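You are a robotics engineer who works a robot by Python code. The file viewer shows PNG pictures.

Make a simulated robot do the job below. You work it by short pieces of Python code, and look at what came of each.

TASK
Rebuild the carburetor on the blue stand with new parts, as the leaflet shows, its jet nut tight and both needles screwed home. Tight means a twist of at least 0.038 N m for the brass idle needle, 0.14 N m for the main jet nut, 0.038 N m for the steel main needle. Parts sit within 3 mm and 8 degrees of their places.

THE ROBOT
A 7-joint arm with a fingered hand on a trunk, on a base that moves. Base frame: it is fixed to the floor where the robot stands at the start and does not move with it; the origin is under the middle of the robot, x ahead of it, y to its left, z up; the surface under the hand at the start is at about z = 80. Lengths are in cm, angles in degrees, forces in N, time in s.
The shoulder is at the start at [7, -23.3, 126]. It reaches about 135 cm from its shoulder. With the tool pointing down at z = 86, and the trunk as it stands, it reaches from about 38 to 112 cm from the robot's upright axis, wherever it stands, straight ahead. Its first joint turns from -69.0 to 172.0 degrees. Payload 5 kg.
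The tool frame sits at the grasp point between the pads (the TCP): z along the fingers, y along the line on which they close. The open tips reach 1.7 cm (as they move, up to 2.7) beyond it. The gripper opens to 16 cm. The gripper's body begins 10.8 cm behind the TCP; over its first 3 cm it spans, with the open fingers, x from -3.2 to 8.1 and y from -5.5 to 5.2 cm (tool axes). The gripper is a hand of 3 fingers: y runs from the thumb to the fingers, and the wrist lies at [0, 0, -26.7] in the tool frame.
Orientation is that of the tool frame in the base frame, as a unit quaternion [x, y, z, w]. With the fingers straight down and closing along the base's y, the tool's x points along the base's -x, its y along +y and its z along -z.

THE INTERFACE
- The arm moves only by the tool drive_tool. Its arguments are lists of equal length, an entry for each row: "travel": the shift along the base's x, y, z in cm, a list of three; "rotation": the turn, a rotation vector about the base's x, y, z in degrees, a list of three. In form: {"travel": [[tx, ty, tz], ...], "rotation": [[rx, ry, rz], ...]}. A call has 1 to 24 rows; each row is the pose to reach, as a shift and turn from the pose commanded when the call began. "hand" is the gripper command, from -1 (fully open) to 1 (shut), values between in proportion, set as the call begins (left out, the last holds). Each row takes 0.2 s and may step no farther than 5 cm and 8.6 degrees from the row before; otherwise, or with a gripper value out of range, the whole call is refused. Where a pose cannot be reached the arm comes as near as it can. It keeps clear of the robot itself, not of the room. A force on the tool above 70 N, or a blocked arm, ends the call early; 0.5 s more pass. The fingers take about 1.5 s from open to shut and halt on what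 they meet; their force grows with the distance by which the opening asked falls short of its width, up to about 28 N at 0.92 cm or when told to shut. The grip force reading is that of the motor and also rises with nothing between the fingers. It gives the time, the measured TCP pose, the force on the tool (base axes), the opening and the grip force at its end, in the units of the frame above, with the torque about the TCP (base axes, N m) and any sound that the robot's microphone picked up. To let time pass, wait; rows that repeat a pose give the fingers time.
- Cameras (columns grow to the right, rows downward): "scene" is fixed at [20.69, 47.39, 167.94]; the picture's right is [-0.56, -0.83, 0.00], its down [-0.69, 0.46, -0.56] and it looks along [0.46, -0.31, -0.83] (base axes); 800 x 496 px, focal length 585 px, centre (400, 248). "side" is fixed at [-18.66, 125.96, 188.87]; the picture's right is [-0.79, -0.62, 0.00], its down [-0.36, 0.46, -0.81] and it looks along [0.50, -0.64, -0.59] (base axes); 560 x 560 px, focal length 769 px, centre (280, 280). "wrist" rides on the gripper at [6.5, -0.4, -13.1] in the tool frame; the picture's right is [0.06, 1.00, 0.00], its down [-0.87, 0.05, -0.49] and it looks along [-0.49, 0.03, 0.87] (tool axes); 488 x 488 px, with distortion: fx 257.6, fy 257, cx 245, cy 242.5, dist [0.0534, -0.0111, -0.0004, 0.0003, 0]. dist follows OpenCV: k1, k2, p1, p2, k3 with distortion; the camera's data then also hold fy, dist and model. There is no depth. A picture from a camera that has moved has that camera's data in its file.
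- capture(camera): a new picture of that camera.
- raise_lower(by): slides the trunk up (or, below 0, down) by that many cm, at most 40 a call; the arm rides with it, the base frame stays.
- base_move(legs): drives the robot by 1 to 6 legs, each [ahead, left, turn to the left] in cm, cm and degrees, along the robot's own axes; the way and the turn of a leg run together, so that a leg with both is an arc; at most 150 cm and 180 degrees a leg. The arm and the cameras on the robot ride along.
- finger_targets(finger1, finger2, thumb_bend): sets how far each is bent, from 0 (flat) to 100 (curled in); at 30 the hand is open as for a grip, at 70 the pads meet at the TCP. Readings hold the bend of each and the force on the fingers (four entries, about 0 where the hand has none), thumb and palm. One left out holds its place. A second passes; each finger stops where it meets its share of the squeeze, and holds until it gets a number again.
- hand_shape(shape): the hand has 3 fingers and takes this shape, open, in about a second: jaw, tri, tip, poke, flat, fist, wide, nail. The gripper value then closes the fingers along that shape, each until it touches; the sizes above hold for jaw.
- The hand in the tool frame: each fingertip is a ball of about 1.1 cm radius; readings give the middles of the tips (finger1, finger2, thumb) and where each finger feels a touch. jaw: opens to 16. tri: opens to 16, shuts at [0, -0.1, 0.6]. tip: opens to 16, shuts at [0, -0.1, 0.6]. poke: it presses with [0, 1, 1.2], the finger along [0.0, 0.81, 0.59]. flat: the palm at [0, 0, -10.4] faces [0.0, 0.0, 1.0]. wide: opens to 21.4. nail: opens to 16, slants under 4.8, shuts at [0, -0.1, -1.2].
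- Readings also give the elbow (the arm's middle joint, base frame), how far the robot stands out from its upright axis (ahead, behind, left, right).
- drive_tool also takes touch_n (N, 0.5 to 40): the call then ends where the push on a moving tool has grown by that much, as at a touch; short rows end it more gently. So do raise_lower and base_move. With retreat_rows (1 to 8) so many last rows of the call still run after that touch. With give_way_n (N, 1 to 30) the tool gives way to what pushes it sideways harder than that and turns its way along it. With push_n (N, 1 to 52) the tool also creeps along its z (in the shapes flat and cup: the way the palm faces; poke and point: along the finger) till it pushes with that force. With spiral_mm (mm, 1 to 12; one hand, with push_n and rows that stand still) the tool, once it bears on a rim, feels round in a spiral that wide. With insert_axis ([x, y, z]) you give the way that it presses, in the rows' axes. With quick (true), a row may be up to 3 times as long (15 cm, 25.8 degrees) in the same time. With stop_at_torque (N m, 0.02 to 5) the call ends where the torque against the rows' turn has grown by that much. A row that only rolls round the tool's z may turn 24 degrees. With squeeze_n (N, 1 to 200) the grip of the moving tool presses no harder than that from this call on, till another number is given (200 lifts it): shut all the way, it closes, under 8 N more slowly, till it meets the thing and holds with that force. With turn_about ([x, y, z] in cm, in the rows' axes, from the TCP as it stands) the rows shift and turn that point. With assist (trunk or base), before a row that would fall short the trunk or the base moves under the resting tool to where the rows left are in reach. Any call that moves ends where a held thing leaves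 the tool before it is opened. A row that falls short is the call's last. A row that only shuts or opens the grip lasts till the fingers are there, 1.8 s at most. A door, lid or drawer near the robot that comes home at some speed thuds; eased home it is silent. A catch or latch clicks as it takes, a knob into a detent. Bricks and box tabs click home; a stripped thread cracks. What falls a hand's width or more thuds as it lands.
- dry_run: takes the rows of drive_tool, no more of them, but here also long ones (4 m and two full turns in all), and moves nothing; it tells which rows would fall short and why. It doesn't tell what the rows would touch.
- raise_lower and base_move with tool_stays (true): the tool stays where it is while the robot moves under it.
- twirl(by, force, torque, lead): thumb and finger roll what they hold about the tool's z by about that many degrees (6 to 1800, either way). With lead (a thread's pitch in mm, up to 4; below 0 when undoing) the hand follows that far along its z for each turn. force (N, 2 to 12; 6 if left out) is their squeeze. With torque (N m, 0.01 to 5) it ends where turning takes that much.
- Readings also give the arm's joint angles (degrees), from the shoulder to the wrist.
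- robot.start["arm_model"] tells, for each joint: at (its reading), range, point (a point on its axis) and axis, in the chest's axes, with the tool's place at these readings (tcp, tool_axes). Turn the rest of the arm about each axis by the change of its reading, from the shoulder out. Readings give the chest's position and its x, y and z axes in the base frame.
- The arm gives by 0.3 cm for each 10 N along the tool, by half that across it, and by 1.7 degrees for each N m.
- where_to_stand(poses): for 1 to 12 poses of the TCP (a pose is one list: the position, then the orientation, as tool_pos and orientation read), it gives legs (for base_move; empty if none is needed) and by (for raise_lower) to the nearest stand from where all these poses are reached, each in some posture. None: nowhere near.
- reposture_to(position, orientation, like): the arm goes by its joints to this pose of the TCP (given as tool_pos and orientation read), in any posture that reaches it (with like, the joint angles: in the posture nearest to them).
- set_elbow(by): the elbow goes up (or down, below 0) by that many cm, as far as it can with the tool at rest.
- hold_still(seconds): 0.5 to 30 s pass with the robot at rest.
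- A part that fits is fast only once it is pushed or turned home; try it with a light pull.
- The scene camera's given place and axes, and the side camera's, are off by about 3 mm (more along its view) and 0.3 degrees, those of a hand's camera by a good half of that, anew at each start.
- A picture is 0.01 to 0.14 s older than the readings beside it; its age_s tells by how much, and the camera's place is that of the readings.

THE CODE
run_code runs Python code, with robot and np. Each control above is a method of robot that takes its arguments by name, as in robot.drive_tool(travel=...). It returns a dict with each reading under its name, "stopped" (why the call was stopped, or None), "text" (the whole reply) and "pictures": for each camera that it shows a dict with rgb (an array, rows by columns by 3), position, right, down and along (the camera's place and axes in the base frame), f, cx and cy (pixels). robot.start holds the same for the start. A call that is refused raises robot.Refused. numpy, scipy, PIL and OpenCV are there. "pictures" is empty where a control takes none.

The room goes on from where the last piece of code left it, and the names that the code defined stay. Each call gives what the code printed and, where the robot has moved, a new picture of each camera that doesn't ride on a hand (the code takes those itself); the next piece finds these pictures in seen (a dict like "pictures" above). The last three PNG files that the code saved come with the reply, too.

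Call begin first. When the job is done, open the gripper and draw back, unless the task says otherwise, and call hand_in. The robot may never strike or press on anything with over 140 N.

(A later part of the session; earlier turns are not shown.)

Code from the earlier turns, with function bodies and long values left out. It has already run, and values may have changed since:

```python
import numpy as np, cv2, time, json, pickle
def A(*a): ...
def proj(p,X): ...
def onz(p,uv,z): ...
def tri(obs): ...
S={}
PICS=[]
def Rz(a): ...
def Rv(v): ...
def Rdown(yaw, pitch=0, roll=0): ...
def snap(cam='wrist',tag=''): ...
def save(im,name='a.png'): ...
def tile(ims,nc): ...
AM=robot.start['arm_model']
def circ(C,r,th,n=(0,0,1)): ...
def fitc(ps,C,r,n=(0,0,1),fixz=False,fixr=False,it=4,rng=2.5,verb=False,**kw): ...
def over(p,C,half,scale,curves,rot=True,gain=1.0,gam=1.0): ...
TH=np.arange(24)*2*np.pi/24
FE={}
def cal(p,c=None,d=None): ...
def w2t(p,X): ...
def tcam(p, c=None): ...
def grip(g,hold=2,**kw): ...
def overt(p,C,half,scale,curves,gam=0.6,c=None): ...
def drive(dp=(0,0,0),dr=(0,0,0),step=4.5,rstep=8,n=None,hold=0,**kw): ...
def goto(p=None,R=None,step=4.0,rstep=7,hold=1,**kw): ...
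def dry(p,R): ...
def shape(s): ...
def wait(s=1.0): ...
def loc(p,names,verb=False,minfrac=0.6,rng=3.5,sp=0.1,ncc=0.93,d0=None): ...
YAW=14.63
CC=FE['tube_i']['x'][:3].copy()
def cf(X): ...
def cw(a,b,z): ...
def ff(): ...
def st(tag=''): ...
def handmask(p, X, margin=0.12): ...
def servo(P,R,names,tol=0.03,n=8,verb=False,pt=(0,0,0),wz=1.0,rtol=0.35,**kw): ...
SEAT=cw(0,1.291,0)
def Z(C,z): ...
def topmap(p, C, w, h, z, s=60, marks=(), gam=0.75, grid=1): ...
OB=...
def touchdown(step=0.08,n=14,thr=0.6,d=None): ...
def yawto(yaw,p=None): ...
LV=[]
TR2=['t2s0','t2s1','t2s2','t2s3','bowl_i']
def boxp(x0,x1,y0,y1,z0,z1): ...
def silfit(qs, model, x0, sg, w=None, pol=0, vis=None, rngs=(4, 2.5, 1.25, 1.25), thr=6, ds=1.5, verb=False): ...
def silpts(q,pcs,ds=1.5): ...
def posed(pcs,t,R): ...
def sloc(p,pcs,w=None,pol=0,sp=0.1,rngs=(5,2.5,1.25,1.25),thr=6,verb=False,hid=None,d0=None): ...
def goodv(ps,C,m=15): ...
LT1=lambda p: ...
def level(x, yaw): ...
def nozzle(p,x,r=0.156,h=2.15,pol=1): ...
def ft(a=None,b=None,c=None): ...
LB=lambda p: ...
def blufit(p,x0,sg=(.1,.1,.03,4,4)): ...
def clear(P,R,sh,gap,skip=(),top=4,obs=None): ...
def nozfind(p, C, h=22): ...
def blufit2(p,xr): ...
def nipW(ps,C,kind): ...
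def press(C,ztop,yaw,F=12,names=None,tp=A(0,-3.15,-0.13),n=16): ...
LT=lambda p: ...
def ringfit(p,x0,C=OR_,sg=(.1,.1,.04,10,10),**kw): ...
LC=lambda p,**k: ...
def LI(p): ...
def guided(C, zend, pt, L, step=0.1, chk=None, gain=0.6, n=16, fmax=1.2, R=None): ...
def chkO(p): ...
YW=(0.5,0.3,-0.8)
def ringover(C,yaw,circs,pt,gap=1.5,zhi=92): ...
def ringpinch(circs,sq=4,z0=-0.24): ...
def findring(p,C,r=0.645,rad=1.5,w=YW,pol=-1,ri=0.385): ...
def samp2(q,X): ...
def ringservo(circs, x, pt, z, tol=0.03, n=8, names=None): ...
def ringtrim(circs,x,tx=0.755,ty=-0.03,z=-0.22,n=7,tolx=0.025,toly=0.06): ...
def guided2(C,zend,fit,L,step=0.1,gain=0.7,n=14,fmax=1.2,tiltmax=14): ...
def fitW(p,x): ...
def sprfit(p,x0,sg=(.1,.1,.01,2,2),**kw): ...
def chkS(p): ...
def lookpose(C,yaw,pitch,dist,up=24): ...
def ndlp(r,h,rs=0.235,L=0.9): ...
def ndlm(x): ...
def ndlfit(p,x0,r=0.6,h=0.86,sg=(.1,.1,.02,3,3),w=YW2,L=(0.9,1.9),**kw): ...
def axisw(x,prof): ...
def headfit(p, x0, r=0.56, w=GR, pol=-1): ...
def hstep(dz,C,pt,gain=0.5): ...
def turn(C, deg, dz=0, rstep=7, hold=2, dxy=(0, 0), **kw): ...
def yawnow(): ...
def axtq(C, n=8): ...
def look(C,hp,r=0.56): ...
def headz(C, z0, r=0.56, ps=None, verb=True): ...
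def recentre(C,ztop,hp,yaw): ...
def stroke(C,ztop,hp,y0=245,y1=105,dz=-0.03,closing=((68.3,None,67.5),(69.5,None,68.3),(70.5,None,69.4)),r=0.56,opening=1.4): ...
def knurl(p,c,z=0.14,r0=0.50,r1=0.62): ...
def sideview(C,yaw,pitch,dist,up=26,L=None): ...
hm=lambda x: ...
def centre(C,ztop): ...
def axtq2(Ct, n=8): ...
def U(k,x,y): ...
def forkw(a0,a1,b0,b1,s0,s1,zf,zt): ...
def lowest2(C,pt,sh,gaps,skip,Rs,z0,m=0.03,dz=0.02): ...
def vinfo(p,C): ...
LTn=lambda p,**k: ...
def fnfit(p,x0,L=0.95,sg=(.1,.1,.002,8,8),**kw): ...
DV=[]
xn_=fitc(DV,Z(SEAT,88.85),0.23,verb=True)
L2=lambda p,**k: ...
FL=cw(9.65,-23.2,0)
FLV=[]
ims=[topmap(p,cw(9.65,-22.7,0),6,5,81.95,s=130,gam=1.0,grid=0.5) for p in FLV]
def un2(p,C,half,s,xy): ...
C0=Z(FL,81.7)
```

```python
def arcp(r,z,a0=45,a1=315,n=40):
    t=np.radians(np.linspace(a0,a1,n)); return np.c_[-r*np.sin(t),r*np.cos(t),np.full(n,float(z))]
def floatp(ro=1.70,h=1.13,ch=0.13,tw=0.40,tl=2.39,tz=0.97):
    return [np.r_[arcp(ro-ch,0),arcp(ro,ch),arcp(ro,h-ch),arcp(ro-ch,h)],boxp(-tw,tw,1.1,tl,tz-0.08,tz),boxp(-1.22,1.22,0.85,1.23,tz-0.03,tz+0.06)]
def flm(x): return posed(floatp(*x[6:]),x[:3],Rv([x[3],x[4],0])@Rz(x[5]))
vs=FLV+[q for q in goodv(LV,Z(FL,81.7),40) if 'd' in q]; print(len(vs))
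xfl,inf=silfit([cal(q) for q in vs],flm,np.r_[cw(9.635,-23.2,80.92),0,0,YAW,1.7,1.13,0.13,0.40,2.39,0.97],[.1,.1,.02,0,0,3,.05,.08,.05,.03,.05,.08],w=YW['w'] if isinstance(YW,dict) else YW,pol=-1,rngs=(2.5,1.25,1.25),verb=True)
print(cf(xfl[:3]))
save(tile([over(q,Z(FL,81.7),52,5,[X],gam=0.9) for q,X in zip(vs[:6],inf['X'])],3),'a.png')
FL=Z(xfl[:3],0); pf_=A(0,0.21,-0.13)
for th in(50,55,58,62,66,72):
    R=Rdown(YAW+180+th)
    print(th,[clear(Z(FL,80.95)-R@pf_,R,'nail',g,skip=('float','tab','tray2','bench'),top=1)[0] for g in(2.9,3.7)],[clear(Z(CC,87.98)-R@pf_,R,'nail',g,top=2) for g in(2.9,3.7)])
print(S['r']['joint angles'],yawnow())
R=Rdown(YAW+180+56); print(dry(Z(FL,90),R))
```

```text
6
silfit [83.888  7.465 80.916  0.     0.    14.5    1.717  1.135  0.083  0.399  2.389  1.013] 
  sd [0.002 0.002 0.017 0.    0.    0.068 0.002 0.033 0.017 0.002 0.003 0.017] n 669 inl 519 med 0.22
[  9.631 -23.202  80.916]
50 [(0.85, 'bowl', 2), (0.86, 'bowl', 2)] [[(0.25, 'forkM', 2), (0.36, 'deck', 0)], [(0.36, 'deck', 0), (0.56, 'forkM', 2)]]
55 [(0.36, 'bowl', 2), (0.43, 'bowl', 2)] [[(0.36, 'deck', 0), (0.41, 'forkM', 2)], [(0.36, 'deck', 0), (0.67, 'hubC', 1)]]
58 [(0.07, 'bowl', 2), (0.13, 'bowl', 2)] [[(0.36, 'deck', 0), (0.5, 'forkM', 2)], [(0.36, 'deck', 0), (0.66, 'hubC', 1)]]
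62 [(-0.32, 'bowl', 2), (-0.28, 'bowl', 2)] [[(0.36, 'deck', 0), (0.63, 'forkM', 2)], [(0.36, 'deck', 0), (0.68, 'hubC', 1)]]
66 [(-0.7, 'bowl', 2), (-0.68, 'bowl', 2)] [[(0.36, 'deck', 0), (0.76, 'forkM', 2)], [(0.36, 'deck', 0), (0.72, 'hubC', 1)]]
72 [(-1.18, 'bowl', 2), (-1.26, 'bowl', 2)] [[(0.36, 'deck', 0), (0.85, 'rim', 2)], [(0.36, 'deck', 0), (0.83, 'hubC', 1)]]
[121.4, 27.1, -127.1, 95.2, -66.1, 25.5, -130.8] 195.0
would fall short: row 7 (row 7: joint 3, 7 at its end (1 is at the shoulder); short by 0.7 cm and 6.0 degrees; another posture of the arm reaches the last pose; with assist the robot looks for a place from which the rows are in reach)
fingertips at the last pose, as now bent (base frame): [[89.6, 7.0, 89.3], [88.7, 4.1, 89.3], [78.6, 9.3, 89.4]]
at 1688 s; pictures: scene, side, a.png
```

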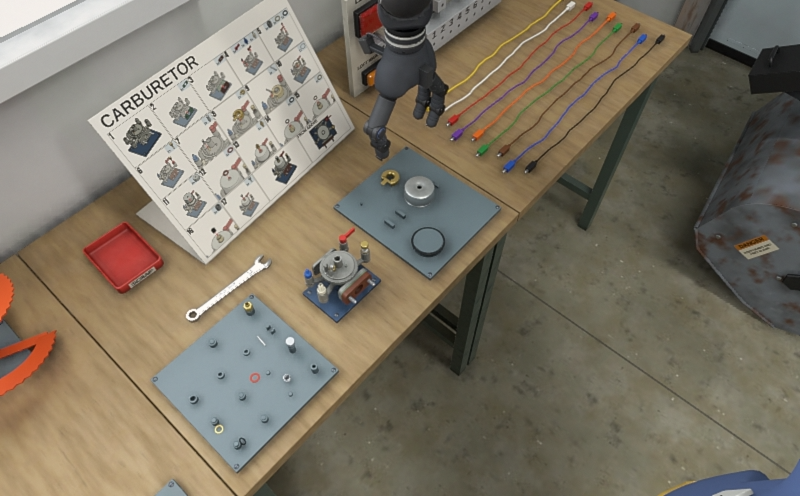

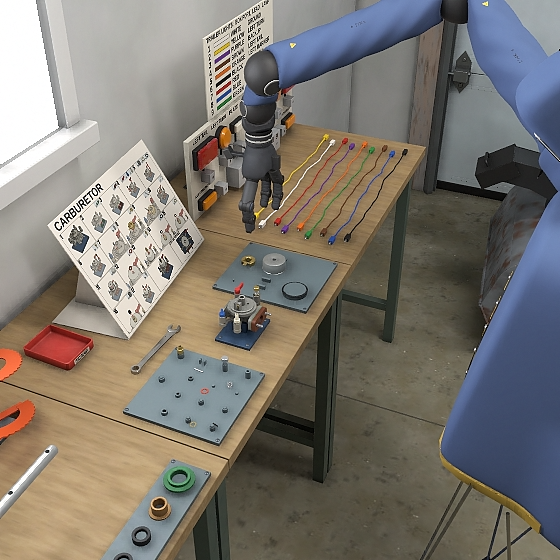

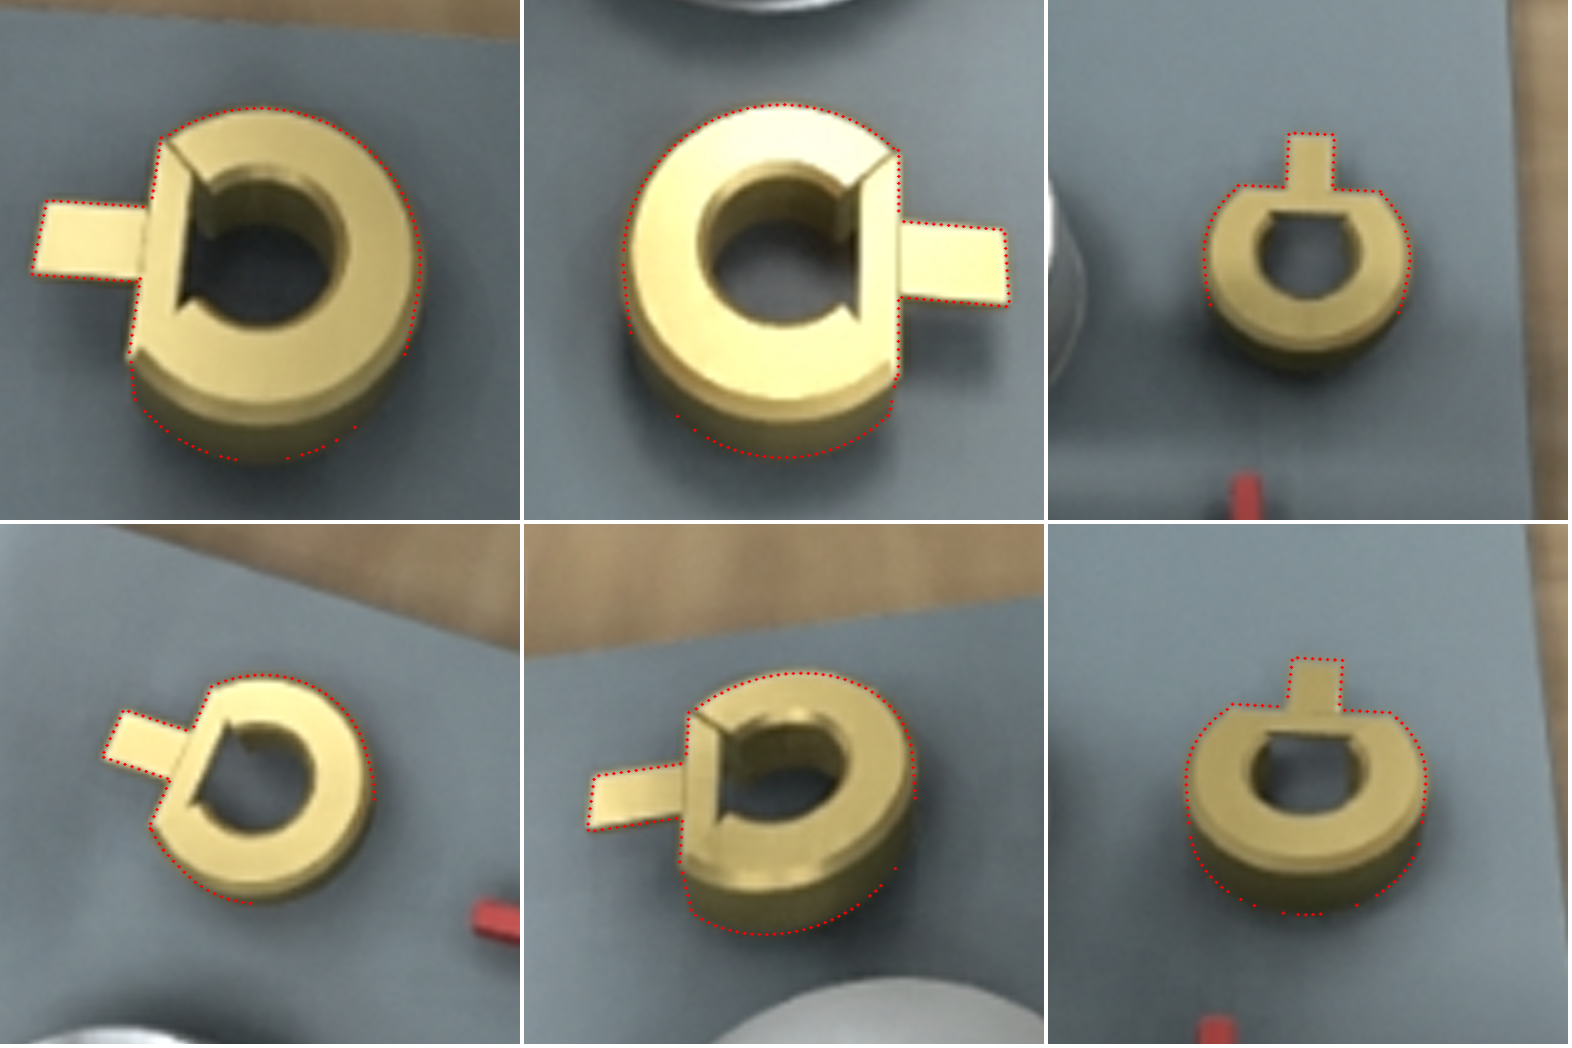

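```python
def dryseq(seq):
    T=[];Q=[]
    for P,y in seq: T.append((A(P)-S['cp']).tolist()); Q.append([0,0,float(y-yawnow())])
    return robot.dry_run(travel=T,rotation=Q)['text']
yawto(20,Z(FL,93)); print(S['r']['joint angles'])
print(dryseq([(Z(FL,93),-40),(Z(FL,93),-110.4),(Z(FL,81),-110.4),(Z(FL,95),-110.4),(Z(CC,95),-110.4),(Z(CC,88),-110.4)]))
print(dryseq([(Z(FL,93),-40),(Z(FL,93),-115),(Z(FL,81),-115),(Z(FL,95),-115),(Z(CC,95),-115),(Z(CC,88),-115)]))
print(dryseq([(Z(CC,95),100),(Z(CC,95),180),(Z(CC,95),250),(Z(CC,88),250)]))
print(AM['range'])
```

```text
[113.3, 27.0, -118.8, 89.0, -72.5, 20.6, 39.7]
would fall short: row 5, 6 (row 5: joint 5, 7 at its end (1 is at the shoulder); short by 19.0 cm and 0.0 degrees; another posture of the arm reaches the last pose; with assist the robot looks for a place from which the rows are in reach)
fingertips at the last pose, as now bent (base frame): [[74.5, 26.9, 87.3], [73.4, 24.1, 87.3], [63.4, 29.4, 87.4]]
would fall short: row 5, 6 (row 5: joint 5, 7 at its end (1 is at the shoulder); short by 23.0 cm and 0.0 degrees; another posture of the arm reaches the last pose; with assist the robot looks for a place from which the rows are in reach)
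fingertips at the last pose, as now bent (base frame): [[74.4, 26.4, 87.3], [73.1, 23.7, 87.3], [63.6, 29.8, 87.4]]
every row is in reach
fingertips at the last pose, as now bent (base frame): [[74.5, 26.9, 87.3], [73.4, 24.1, 87.3], [63.4, 29.3, 87.4]]
[[-66.0, 170.0], [-23.0, 147.0], [-147.0, 147.0], [2.0, 144.0], [-84.0, 84.0], [-115.0, 115.0], [-172.0, 172.0]]
at 1694 s; pictures: scene, side
```

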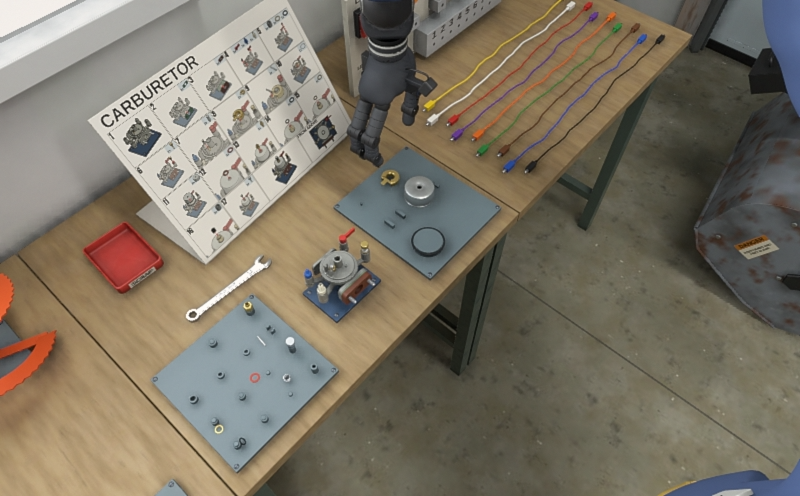

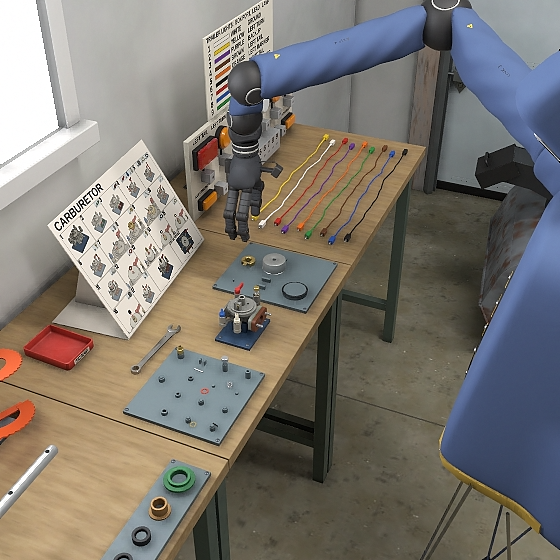

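```python
sc=seen['scene']
for nm,uv in(('leaflet R',(354,128)),('leaflet L',(207,263)),('lamp',(352,96)),('lamp2',(420,58))): X=onz(sc,uv,80.3); print(nm,X,cf(X))
yF=YAW+180+55; RF=Rdown(yF)
yawto(-50); shape('nail'); grip(3.8)
goto(Z(FL,90)-RF@pf_,RF); print(S['r']['joint angles'])
FLP=flm(xfl)
LF=lambda p,**k: sloc(p,FLP,w=YW['w'] if isinstance(YW,dict) else YW,pol=-1,**k)
goto(Z(FL,84.3)-RF@pf_,RF,step=2); print(S['r']['joint angles'])
p=snap(); L2(p,verb=True); LF(p,verb=True); print(w2t(p,Z(FL,80.92)))
save(over(p,Z(FL,81.7),(180,130),4,[p['eX']],gam=0.8),'a.png')
```

```text
leaflet R [100.33    5.421  80.3  ] [ 25.024 -29.332  80.3  ]
leaflet L [86.227 44.622 80.3  ] [21.279 12.16  80.3  ]
lamp [108.965   0.659  80.3  ] [ 32.176 -36.121  80.3  ]
lamp2 [111.18  -19.099  80.3  ] [ 29.329 -55.798  80.3  ]
[109.2, 27.9, -115.6, 88.8, -74.1, 17.0, 169.4]
[105.7, 27.6, -116.9, 88.3, -71.1, 14.2, 169.7]
loc [-0.033  0.079  0.071 -0.029  0.025  0.05 ] sd [0.025 0.023 0.045] t2s3:0.91 bowl_i:0.05
sloc [-0.063  0.038  0.05  -0.01   0.009 -0.022] n 108 inl 94 med 0.15
[0.047 0.255 3.058]
at 1704 s; pictures: scene, side, a.png
```

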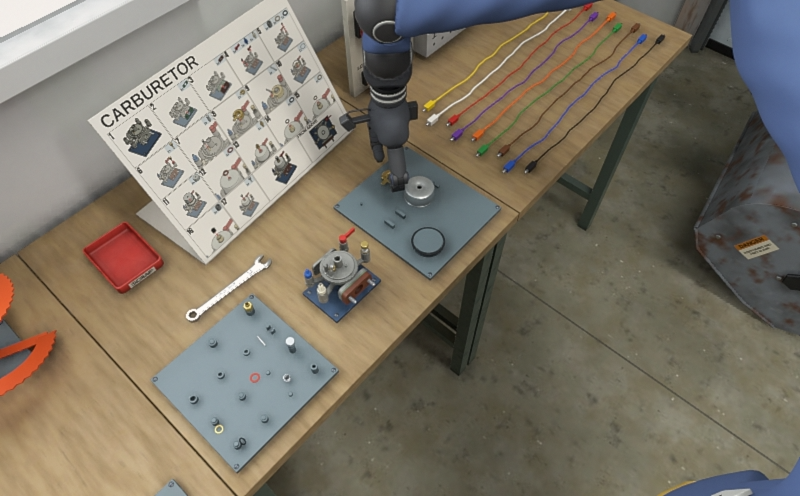

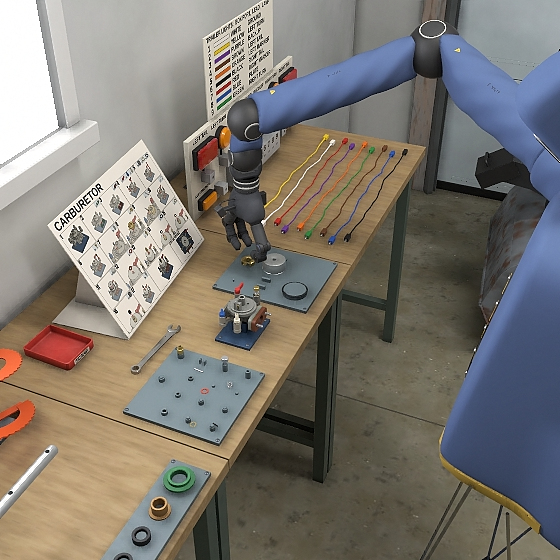

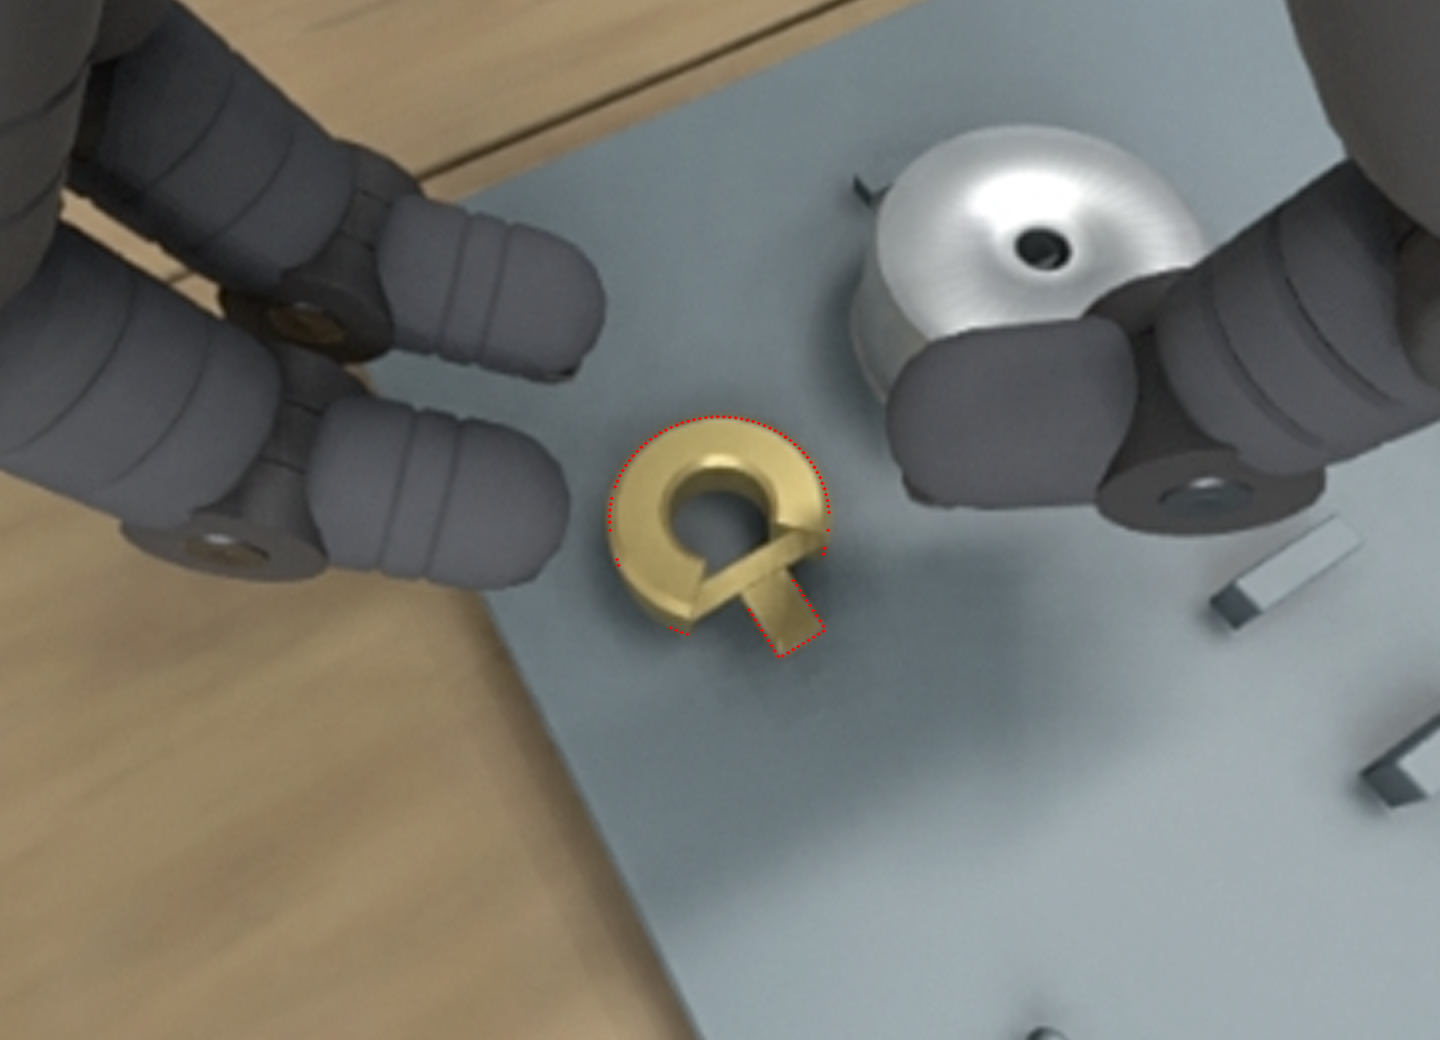

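```python
st(); grip(3.6); st()
goto(Z(FL,82.6)-RF@pf_,RF,step=1)
p=servo(Z(FL,82.3),RF,LF,pt=pf_,tol=0.05,wz=0.3,n=3); st()
drive((0,0,-0.9),step=0.3,hold=1); st()
p=servo(Z(FL,81.25),RF,LF,pt=pf_,tol=0.04,wz=0.3,n=4); st()
print(touchdown(0.07,10,0.35)); st(); p=snap(); LF(p); print(w2t(p,Z(FL,80.92)))
save(over(p,Z(FL,81.7),(150,100),4.5,[p['eX']],gam=0.8),'a.png')
```

```text
z 83.98 gap 3.84 gf 0.1 ff [0.1, 0.0, 0.0, 0.1, 0.0, 0.0] F [-0.4, 1.0, -0.2] T [0.02, 0.0, -0.02] tips [[1.47, 2.98, -1.19], [-1.61, 2.94, -1.2], [-0.06, -3.1, -1.29]]  
 z 84.08 gap 3.68 gf 0.0 ff [0.0, 0.1, 0.0, 0.0, 0.0, 0.0] F [0.0, 0.11, -0.07] T [0.0, 0.0, 0.02] tips [[1.48, 2.86, -1.2], [-1.54, 2.79, -1.22], [-0.09, -2.99, -1.33]]  
servo end [-0.031 -0.018  0.058] [-0.021 -0.147 -0.086] it 1 n 17
 z 82.26 gap 3.68 gf 0.1 ff [0.0, 0.0, 0.0, 0.1, 0.0, 0.1] F [0.6, 0.4, -0.1] T [0.01, 0.0, 0.01] tips [[1.48, 2.86, -1.2], [-1.54, 2.79, -1.22], [-0.09, -2.99, -1.33]]  
 z 81.3 gap 3.68 gf 0.0 ff [0.0, 0.1, 0.0, 0.1, 0.1, 0.1] F [0.0, -0.2, -0.9] T [0.0, -0.02, -0.01] tips [[1.48, 2.86, -1.2], [-1.54, 2.79, -1.22], [-0.09, -2.99, -1.33]]  
servo end [-0.013  0.004  0.007] [-0.023  0.038  0.353] it 4 n 20
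 z 81.14 gap 3.69 gf 0.0 ff [0.0, 0.0, 0.0, 0.0, 0.1, 0.1] F [0.4, 0.1, 0.6] T [0.01, 0.01, -0.04] tips [[1.48, 2.86, -1.2], [-1.54, 2.79, -1.22], [-0.09, -2.99, -1.33]]  
True
 z 80.82 gap 3.68 gf 0.0 ff [1.2, 1.8, 0.1, 0.0, 1.0, 0.0] F [-0.4, -0.1, 4.0] T [-0.04, -0.02, -0.05] tips [[1.48, 2.86, -1.2], [-1.54, 2.79, -1.22], [-0.09, -2.99, -1.33]]  {'touch': [[1.56, 2.2, -0.15], [-1.65, 2.18, -0.11], [0.03, -2.96, -0.2]]}
[-0.009  0.194 -0.201]
at 1714 s; pictures: scene, side, a.png
```

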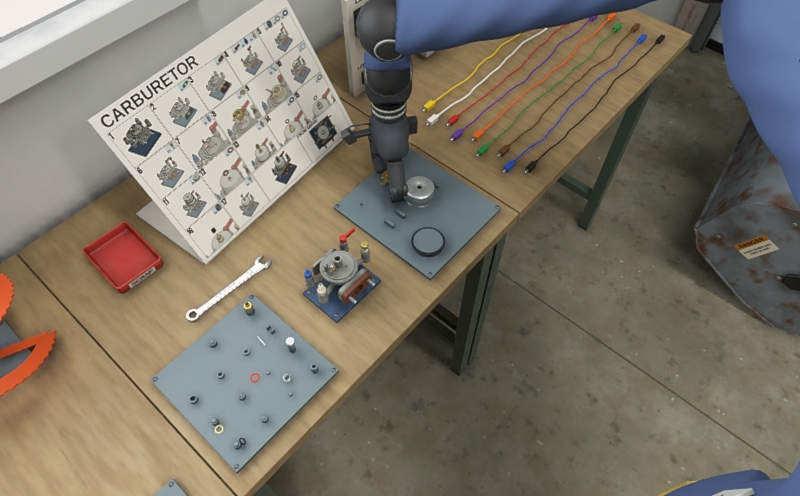

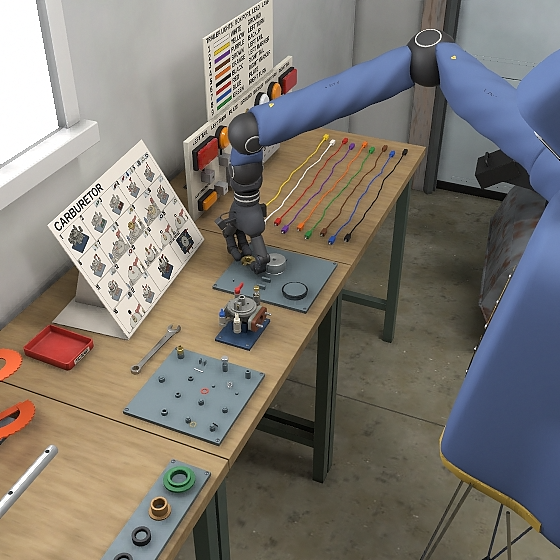

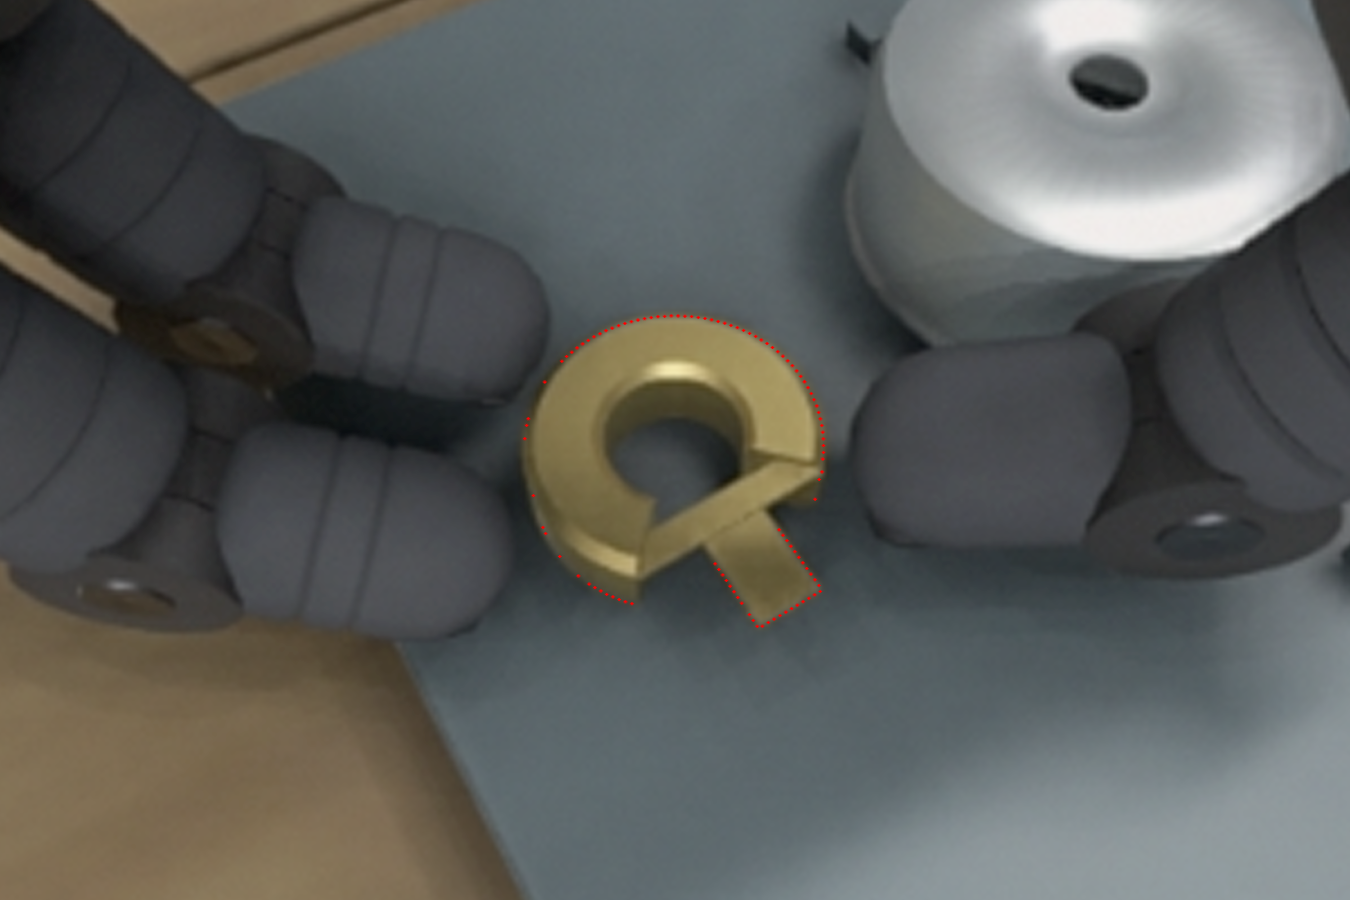

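```python
for i in range(5):
    drive((0,0,0.05),hold=1); print([ff()[k] for k in(0,1,4)])
    if sum(ff()[k] for k in(0,1,4))<0.9: break
drive(hand=1,hold=6,squeeze_n=6); st()
FLB=floatp(*xfl[6:]); YWw=YW['w'] if isinstance(YW,dict) else YW
def flt(x): return posed(FLB,x[:3],Rv([x[3],x[4],0])@np.diag([-1.,1,-1])@Rz(x[5]))
def flfit(p,x0,sg=(.1,.1,.1,4,4,4),verb=True):
    return silfit([tcam(p)],flt,x0,sg,w=YWw,pol=-1,vis=lambda k,X:~handmask(p,X,0.05),rngs=(3,1.5,1.25),verb=verb)
x0=A(0,0.21,-0.13,0,0,YAW-yF+360)
p1=snap(); xa,inf=flfit(p1,x0,(.1,.1,.05,1,1,4))
drive((0,0,0.5),step=0.2,hold=2); st(); p2=snap(); xb,inf2=flfit(p2,xa)
save(tile([overt(q,A(0.2,0,-0.7),(80,70),5,[i['X'][0]]) for q,i in((p1,inf),(p2,inf2))],2),'a.png')
```

```text
[2.2, 1.4, 0.5]
[0.7, 1.4, 0.2]
[0.9, 0.9, 0.0]
[0.0, 0.0, 0.0]
 z 80.83 gap 2.49 gf 5.3 ff [1.9, 2.3, 0.0, 0.0, 4.2, 0.1] F [-0.06, 0.16, -0.09] T [-0.01, 0.01, -0.01] tips [[1.54, 2.12, -1.12], [-1.44, 2.19, -1.17], [0.04, -2.64, -1.24]]  {'touch': [[0.96, 1.51, -0.8], [-1.05, 1.37, -1.08], [-0.04, -1.6, -1.28]]}
silfit [  0.038   0.11   -0.109   1.053  -0.672 122.511] 
  sd [0.013 0.006 0.019 0.502 0.434 0.222] n 103 inl 87 med 0.11
 z 81.34 gap 2.44 gf 6.0 ff [2.3, 3.4, 0.0, 0.0, 5.4, 0.0] F [0.05, -0.08, 0.07] T [-0.01, 0.0, 0.02] tips [[1.54, 2.12, -1.12], [-1.45, 2.2, -1.07], [0.04, -2.64, -1.24]]  {'touch': [[0.99, 1.51, -0.89], [-1.1, 1.37, -0.98], [0.01, -1.6, -1.31]]}
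silfit [  0.052   0.104  -0.095   2.445  -0.215 122.258] 
  sd [0.012 0.006 0.018 0.567 0.391 0.202] n 103 inl 88 med 0.09
at 1720 s; pictures: scene, side, a.png
```

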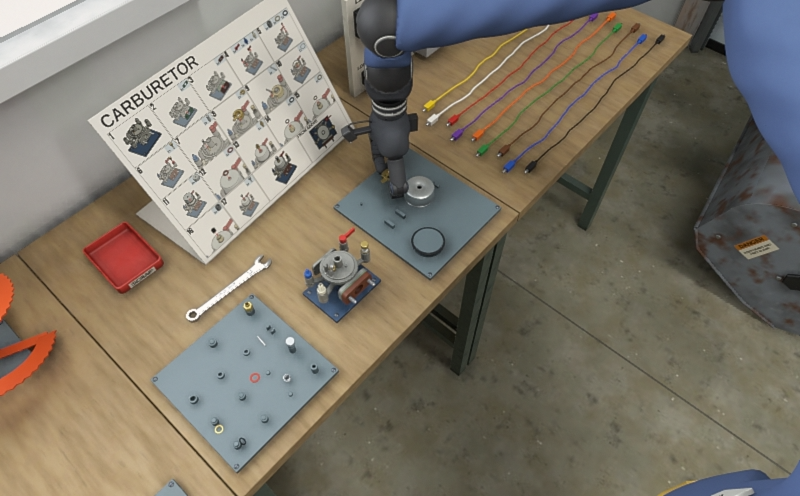

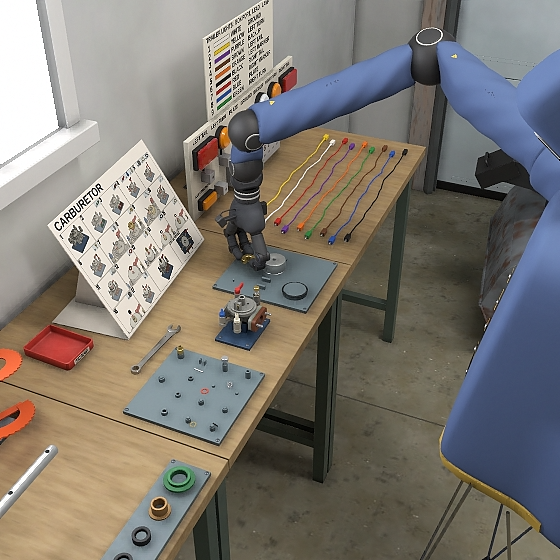

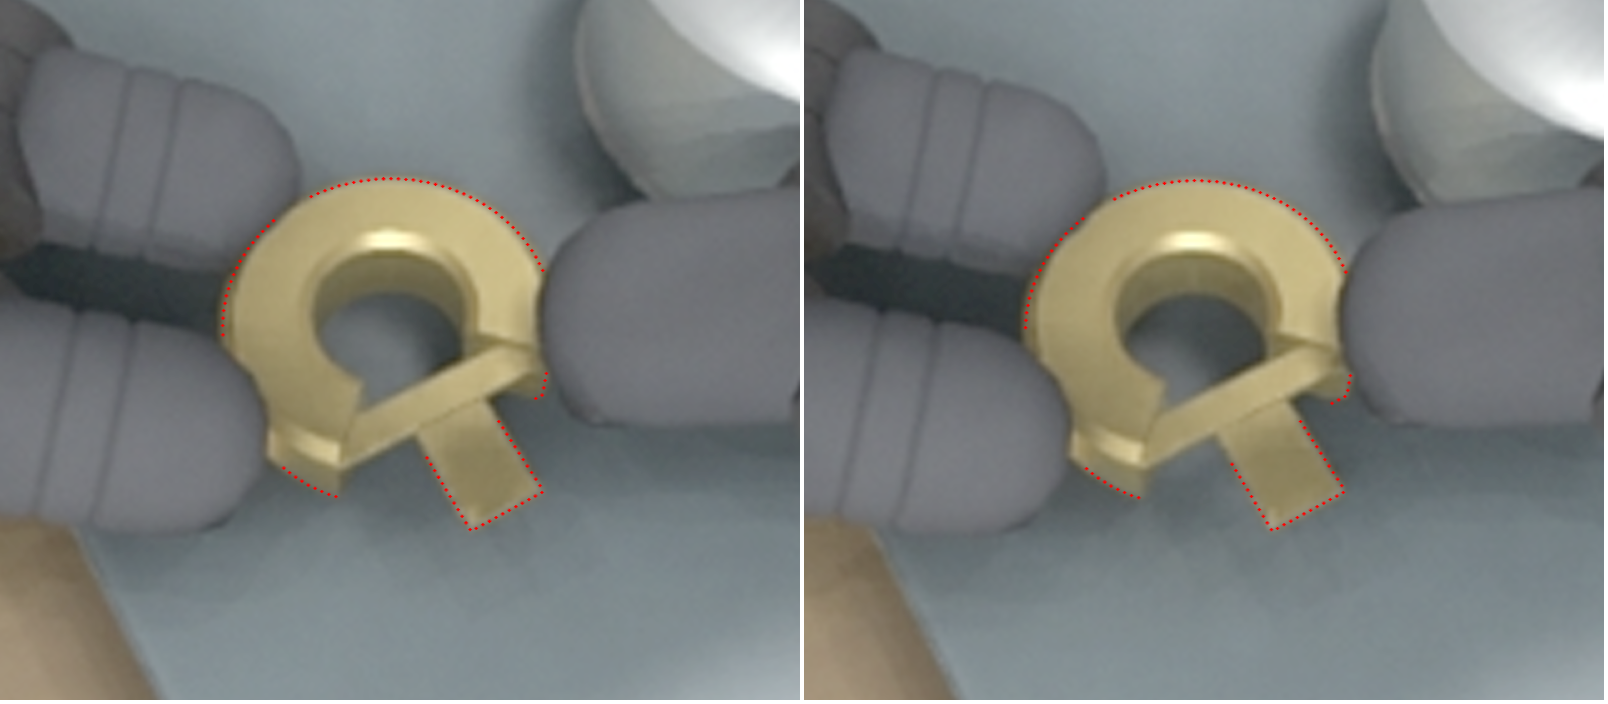

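```python
wait(3); p=snap(); xb,inf=flfit(p,xb); st()
drive((0,0,1.5),step=0.5); drive((0,0,4),step=1.0,hold=1)
p=snap(); xb,inf=flfit(p,xb); st()
def yawslow(y1,P=None,rstep=6,step=2.0):
    x=-S['cR'][:,0]; y0=np.degrees(np.arctan2(x[1],x[0])); est=70-S['r']['joint angles'][6]; y0+=360*np.round((est-y0)/360)
    p0=S['cp'].copy(); P=p0 if P is None else A(P); n=int(np.ceil(abs(y1-y0)/110)) or 1
    for i in range(1,n+1): r=goto(p0+(P-p0)*i/n,Rdown(y0+(y1-y0)*i/n),rstep=rstep,step=step)
    return r
yawslow(140,cw(7,-19,88.5))
p=snap(); xb,inf=flfit(p,xb); st(); print(S['r']['joint angles'])
```

```text
silfit [  0.031   0.101  -0.112   2.715  -2.141 122.79 ] 
  sd [0.012 0.007 0.018 0.629 0.419 0.213] n 102 inl 88 med 0.14
 z 81.33 gap 2.45 gf 5.8 ff [1.9, 3.8, 0.0, 0.0, 5.5, 0.0] F [0.07, -0.31, -0.12] T [0.0, 0.02, -0.01] tips [[1.54, 2.12, -1.12], [-1.51, 2.18, -1.18], [0.04, -2.64, -1.24]]  {'touch': [[1.03, 1.54, -0.88], [-1.07, 1.46, -0.83], [-0.01, -1.58, -1.3]]}
silfit [ -0.048   0.113  -0.035   2.493  -4.34  122.843] 
  sd [0.013 0.008 0.018 0.746 0.544 0.249] n 103 inl 92 med 0.19
 z 86.87 gap 2.45 gf 5.9 ff [1.9, 3.7, 0.0, 0.1, 5.3, 0.1] F [0.1, 0.2, 0.4] T [0.04, 0.02, -0.04] tips [[1.54, 2.12, -1.12], [-1.51, 2.18, -1.18], [0.04, -2.64, -1.24]]  {'touch': [[0.96, 1.53, -1.01], [-0.98, 1.38, -1.0], [-0.01, -1.59, -1.28]]}
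silfit [ -0.061   0.107   0.015   1.156  -3.757 122.789] 
  sd [0.015 0.008 0.02  0.726 0.542 0.241] n 100 inl 86 med 0.14
 z 88.41 gap 2.43 gf 5.8 ff [2.3, 4.0, 0.0, 0.0, 5.8, 0.1] F [-0.9, 0.4, 0.4] T [-0.01, 0.01, 0.03] tips [[1.54, 2.12, -1.12], [-1.49, 2.21, -1.22], [0.04, -2.64, -1.24]]  {'touch': [[1.01, 1.36, -0.94], [-1.0, 1.37, -0.93], [0.07, -1.58, -1.13]]}
[116.0, 23.9, -127.3, 95.7, -61.6, 20.8, -71.0]
at 1735 s; pictures: scene, side
```

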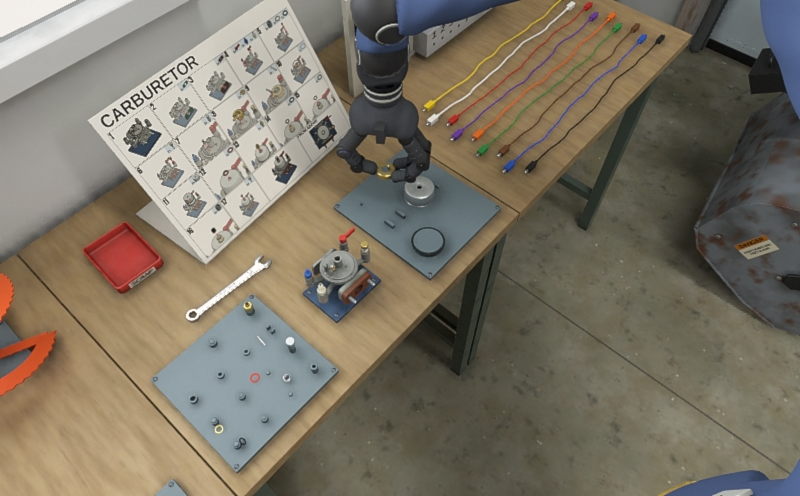

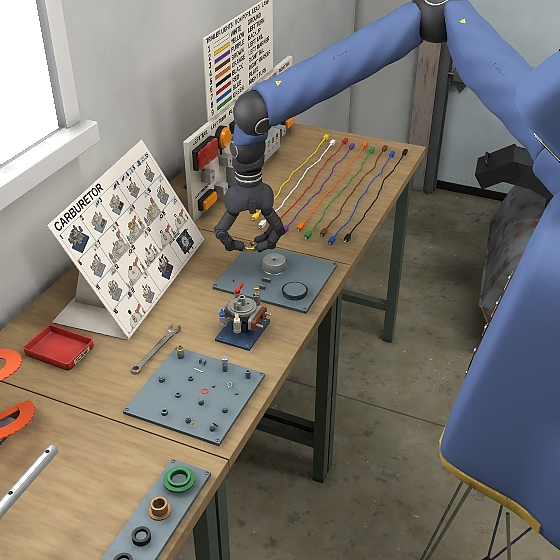

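```python
qs=[p2,PICS[-3],PICS[-2],p]
ims=[overt(q,A(0.2,0,-0.7),(48,44),8,[silpts(tcam(q),flt(A(0.052,0.104,-0.095,2.445,-0.215,122.258)))],gam=0.9) for q in qs]
save(tile(ims,2),'a.png')
```

```text
at 1735 s; pictures: a.png
```

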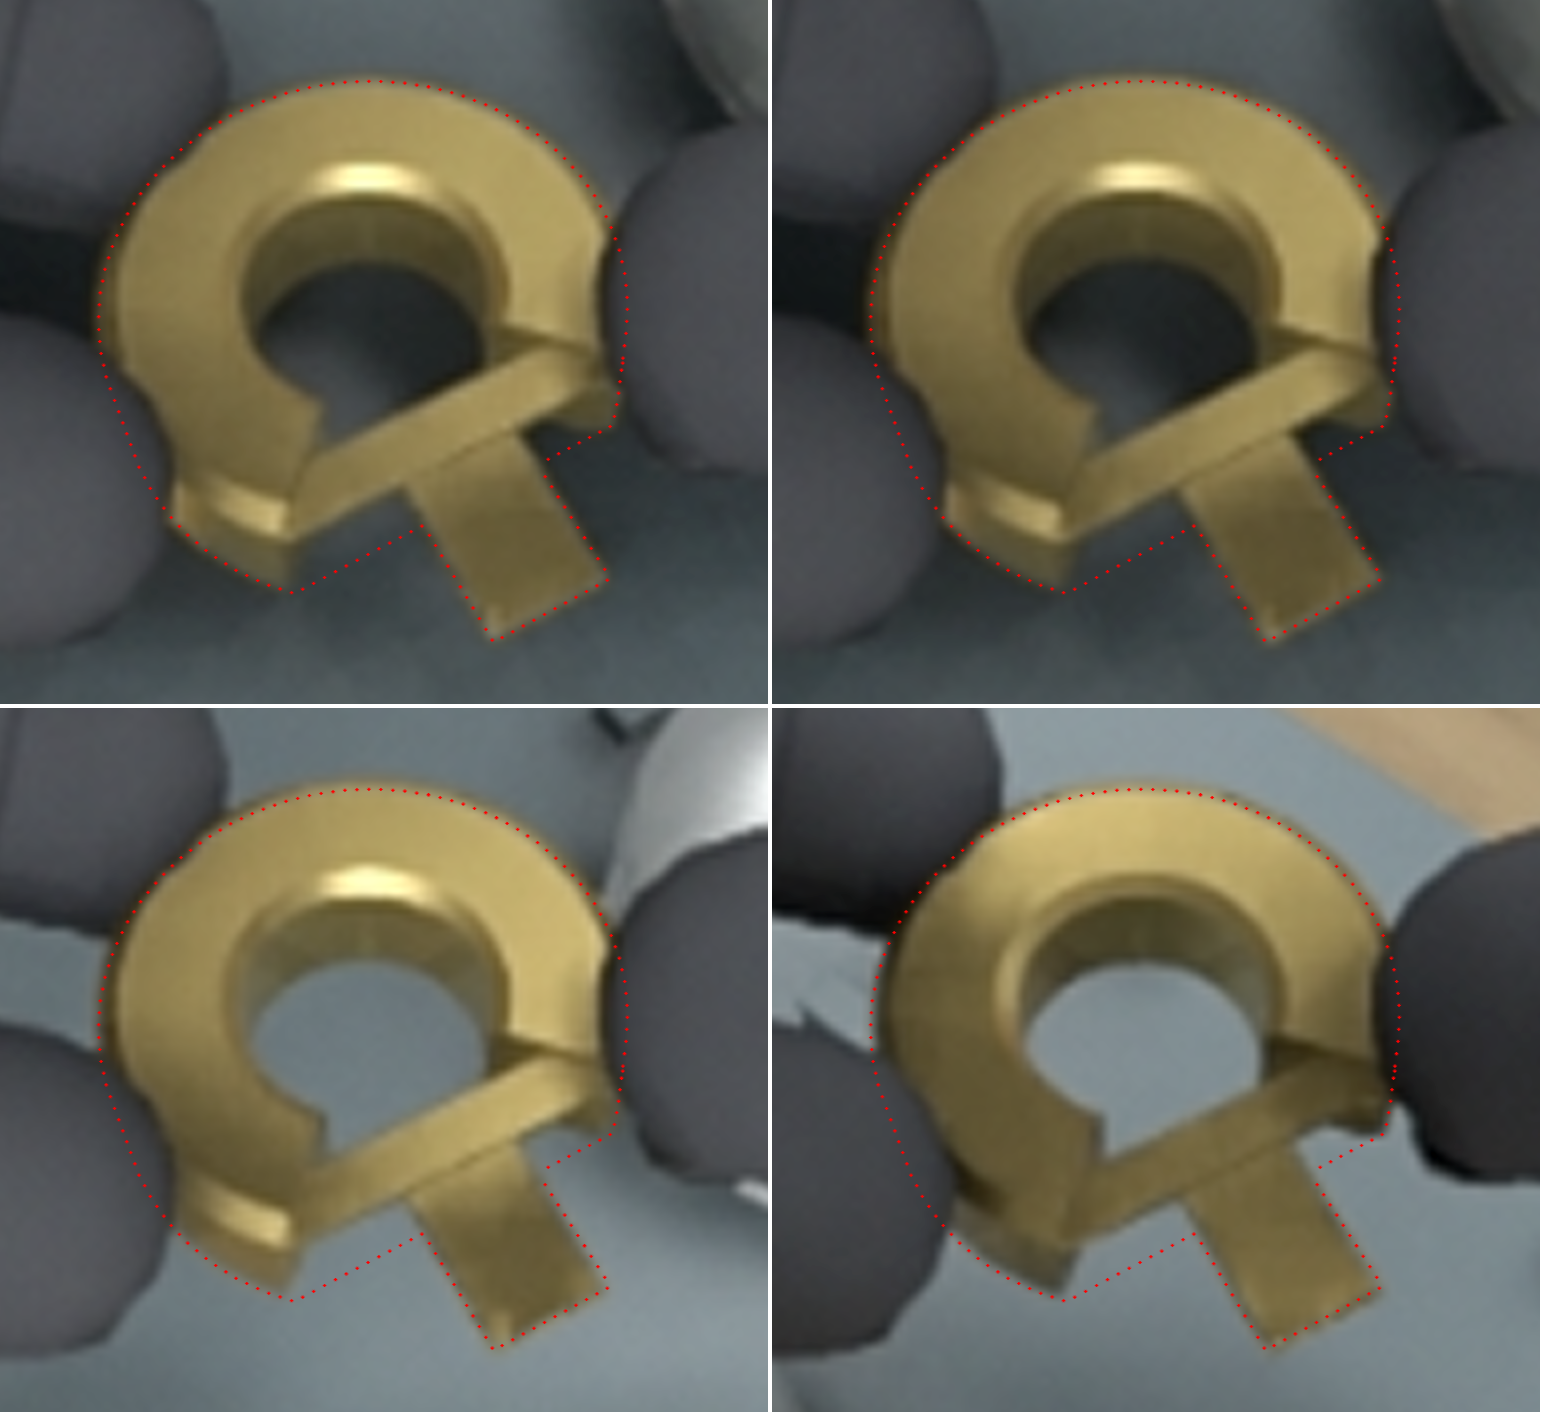

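```python
SGF=(.06,.06,.01,2,2,2)
xb,inf=flfit(p,A(0.03,0.10,-0.10,2,-1.5,122.5),SGF)
def Rf(x): return Rv([x[3],x[4],0])@np.diag([-1.,1,-1])@Rz(x[5])
del OB['float'],OB['tab']
goto(Z(S['cp'],93.5),None,step=1.5)
yawslow(215,cw(1,-3,93.5)); yawslow(250,Z(CC,93.0)); print(S['r']['joint angles'])
p=snap(); xb,inf=flfit(p,A(0.03,0.10,-0.10,2,-1.5,122.5),SGF); st()
Rp=Rz(YAW)@Rf(xb).T
print(clear(Z(CC,87.96)-Rp@xb[:3],Rp,'nail',2.45),clear(Z(CC,87.96)-Rp@xb[:3],Rp,'nail',3.3))
goto(Z(CC,90.6)-Rp@xb[:3],Rp,step=0.8); print(S['r']['joint angles'])
def hidf(p,Xt):
    q=tcam(p); uv=proj(q,Xt); h=np.zeros(len(uv),bool)
    for P in flt(xb):
        H=cv2.convexHull(proj(q,P).astype(np.float32)); h|=np.array([cv2.pointPolygonTest(H,(float(u[0]),float(u[1])),True)>-2 for u in uv])
    return h
LCf=lambda p,**k: LC(p,hid=hidf,**k)
p=servo(Z(CC,90.2),Rp,LCf,pt=xb[:3],tol=0.04,wz=0.3,n=4,verb=True); LCf(p,verb=True)
save(over(p,Z(CC,88.5),(150,130),5,[p['eX'],circ(Z(CC,89.5),0.695,TH)],gam=0.8),'a.png')
```

```text
silfit [  0.016   0.1    -0.093   0.458  -1.525 122.053] 
  sd [0.007 0.008 0.009 0.678 0.387 0.233] n 101 inl 78 med 0.14
[126.6, 9.8, -129.6, 107.8, -49.2, 25.1, -156.1]
silfit [  0.047   0.107  -0.086   0.365   0.067 121.556] 
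  sd [0.007 0.007 0.01  0.653 0.398 0.293] n 89 inl 70 med 0.21
 z 92.99 gap 2.43 gf 5.5 ff [2.2, 3.1, 0.1, 0.1, 5.0, 0.0] F [0.9, -0.8, -1.5] T [0.01, -0.02, -0.01] tips [[1.54, 2.12, -1.12], [-1.49, 2.21, -1.22], [0.04, -2.64, -1.24]]  {'touch': [[1.05, 1.36, -1.09], [-1.06, 1.44, -1.0], [0.05, -1.6, -1.21]]}
[(0.32, 'forkM', 2), (0.37, 'deck', 2), (0.65, 'tube', 2), (0.67, 'seat', 2)] [(0.4, 'deck', 0), (0.63, 'forkM', 2), (0.74, 'hubC', 1), (0.86, 'rim', 2)]
[125.5, 8.9, -131.3, 108.1, -47.4, 23.3, -158.4]
 servo [ 0.068  0.008 -0.312] [ 0.039 -0.383 -0.125] 5
 servo [0.074 0.065 0.053] [ 0.327  0.029 -0.19 ] 7
 servo [-0.028  0.03   0.061] [-0.195  0.079  0.304] 7
 servo [-0.012  0.037 -0.013] [-0.283  0.079 -0.097] 4
servo end [-0.012  0.037 -0.013] [-0.283  0.079 -0.097] it 3 n 4
eloc [ 0.116  0.03  -0.071  0.012  0.015  0.069] sd [0.017 0.016 0.021] n 90 inl 39 med 0.49
at 1743 s; pictures: scene, side, a.png
```

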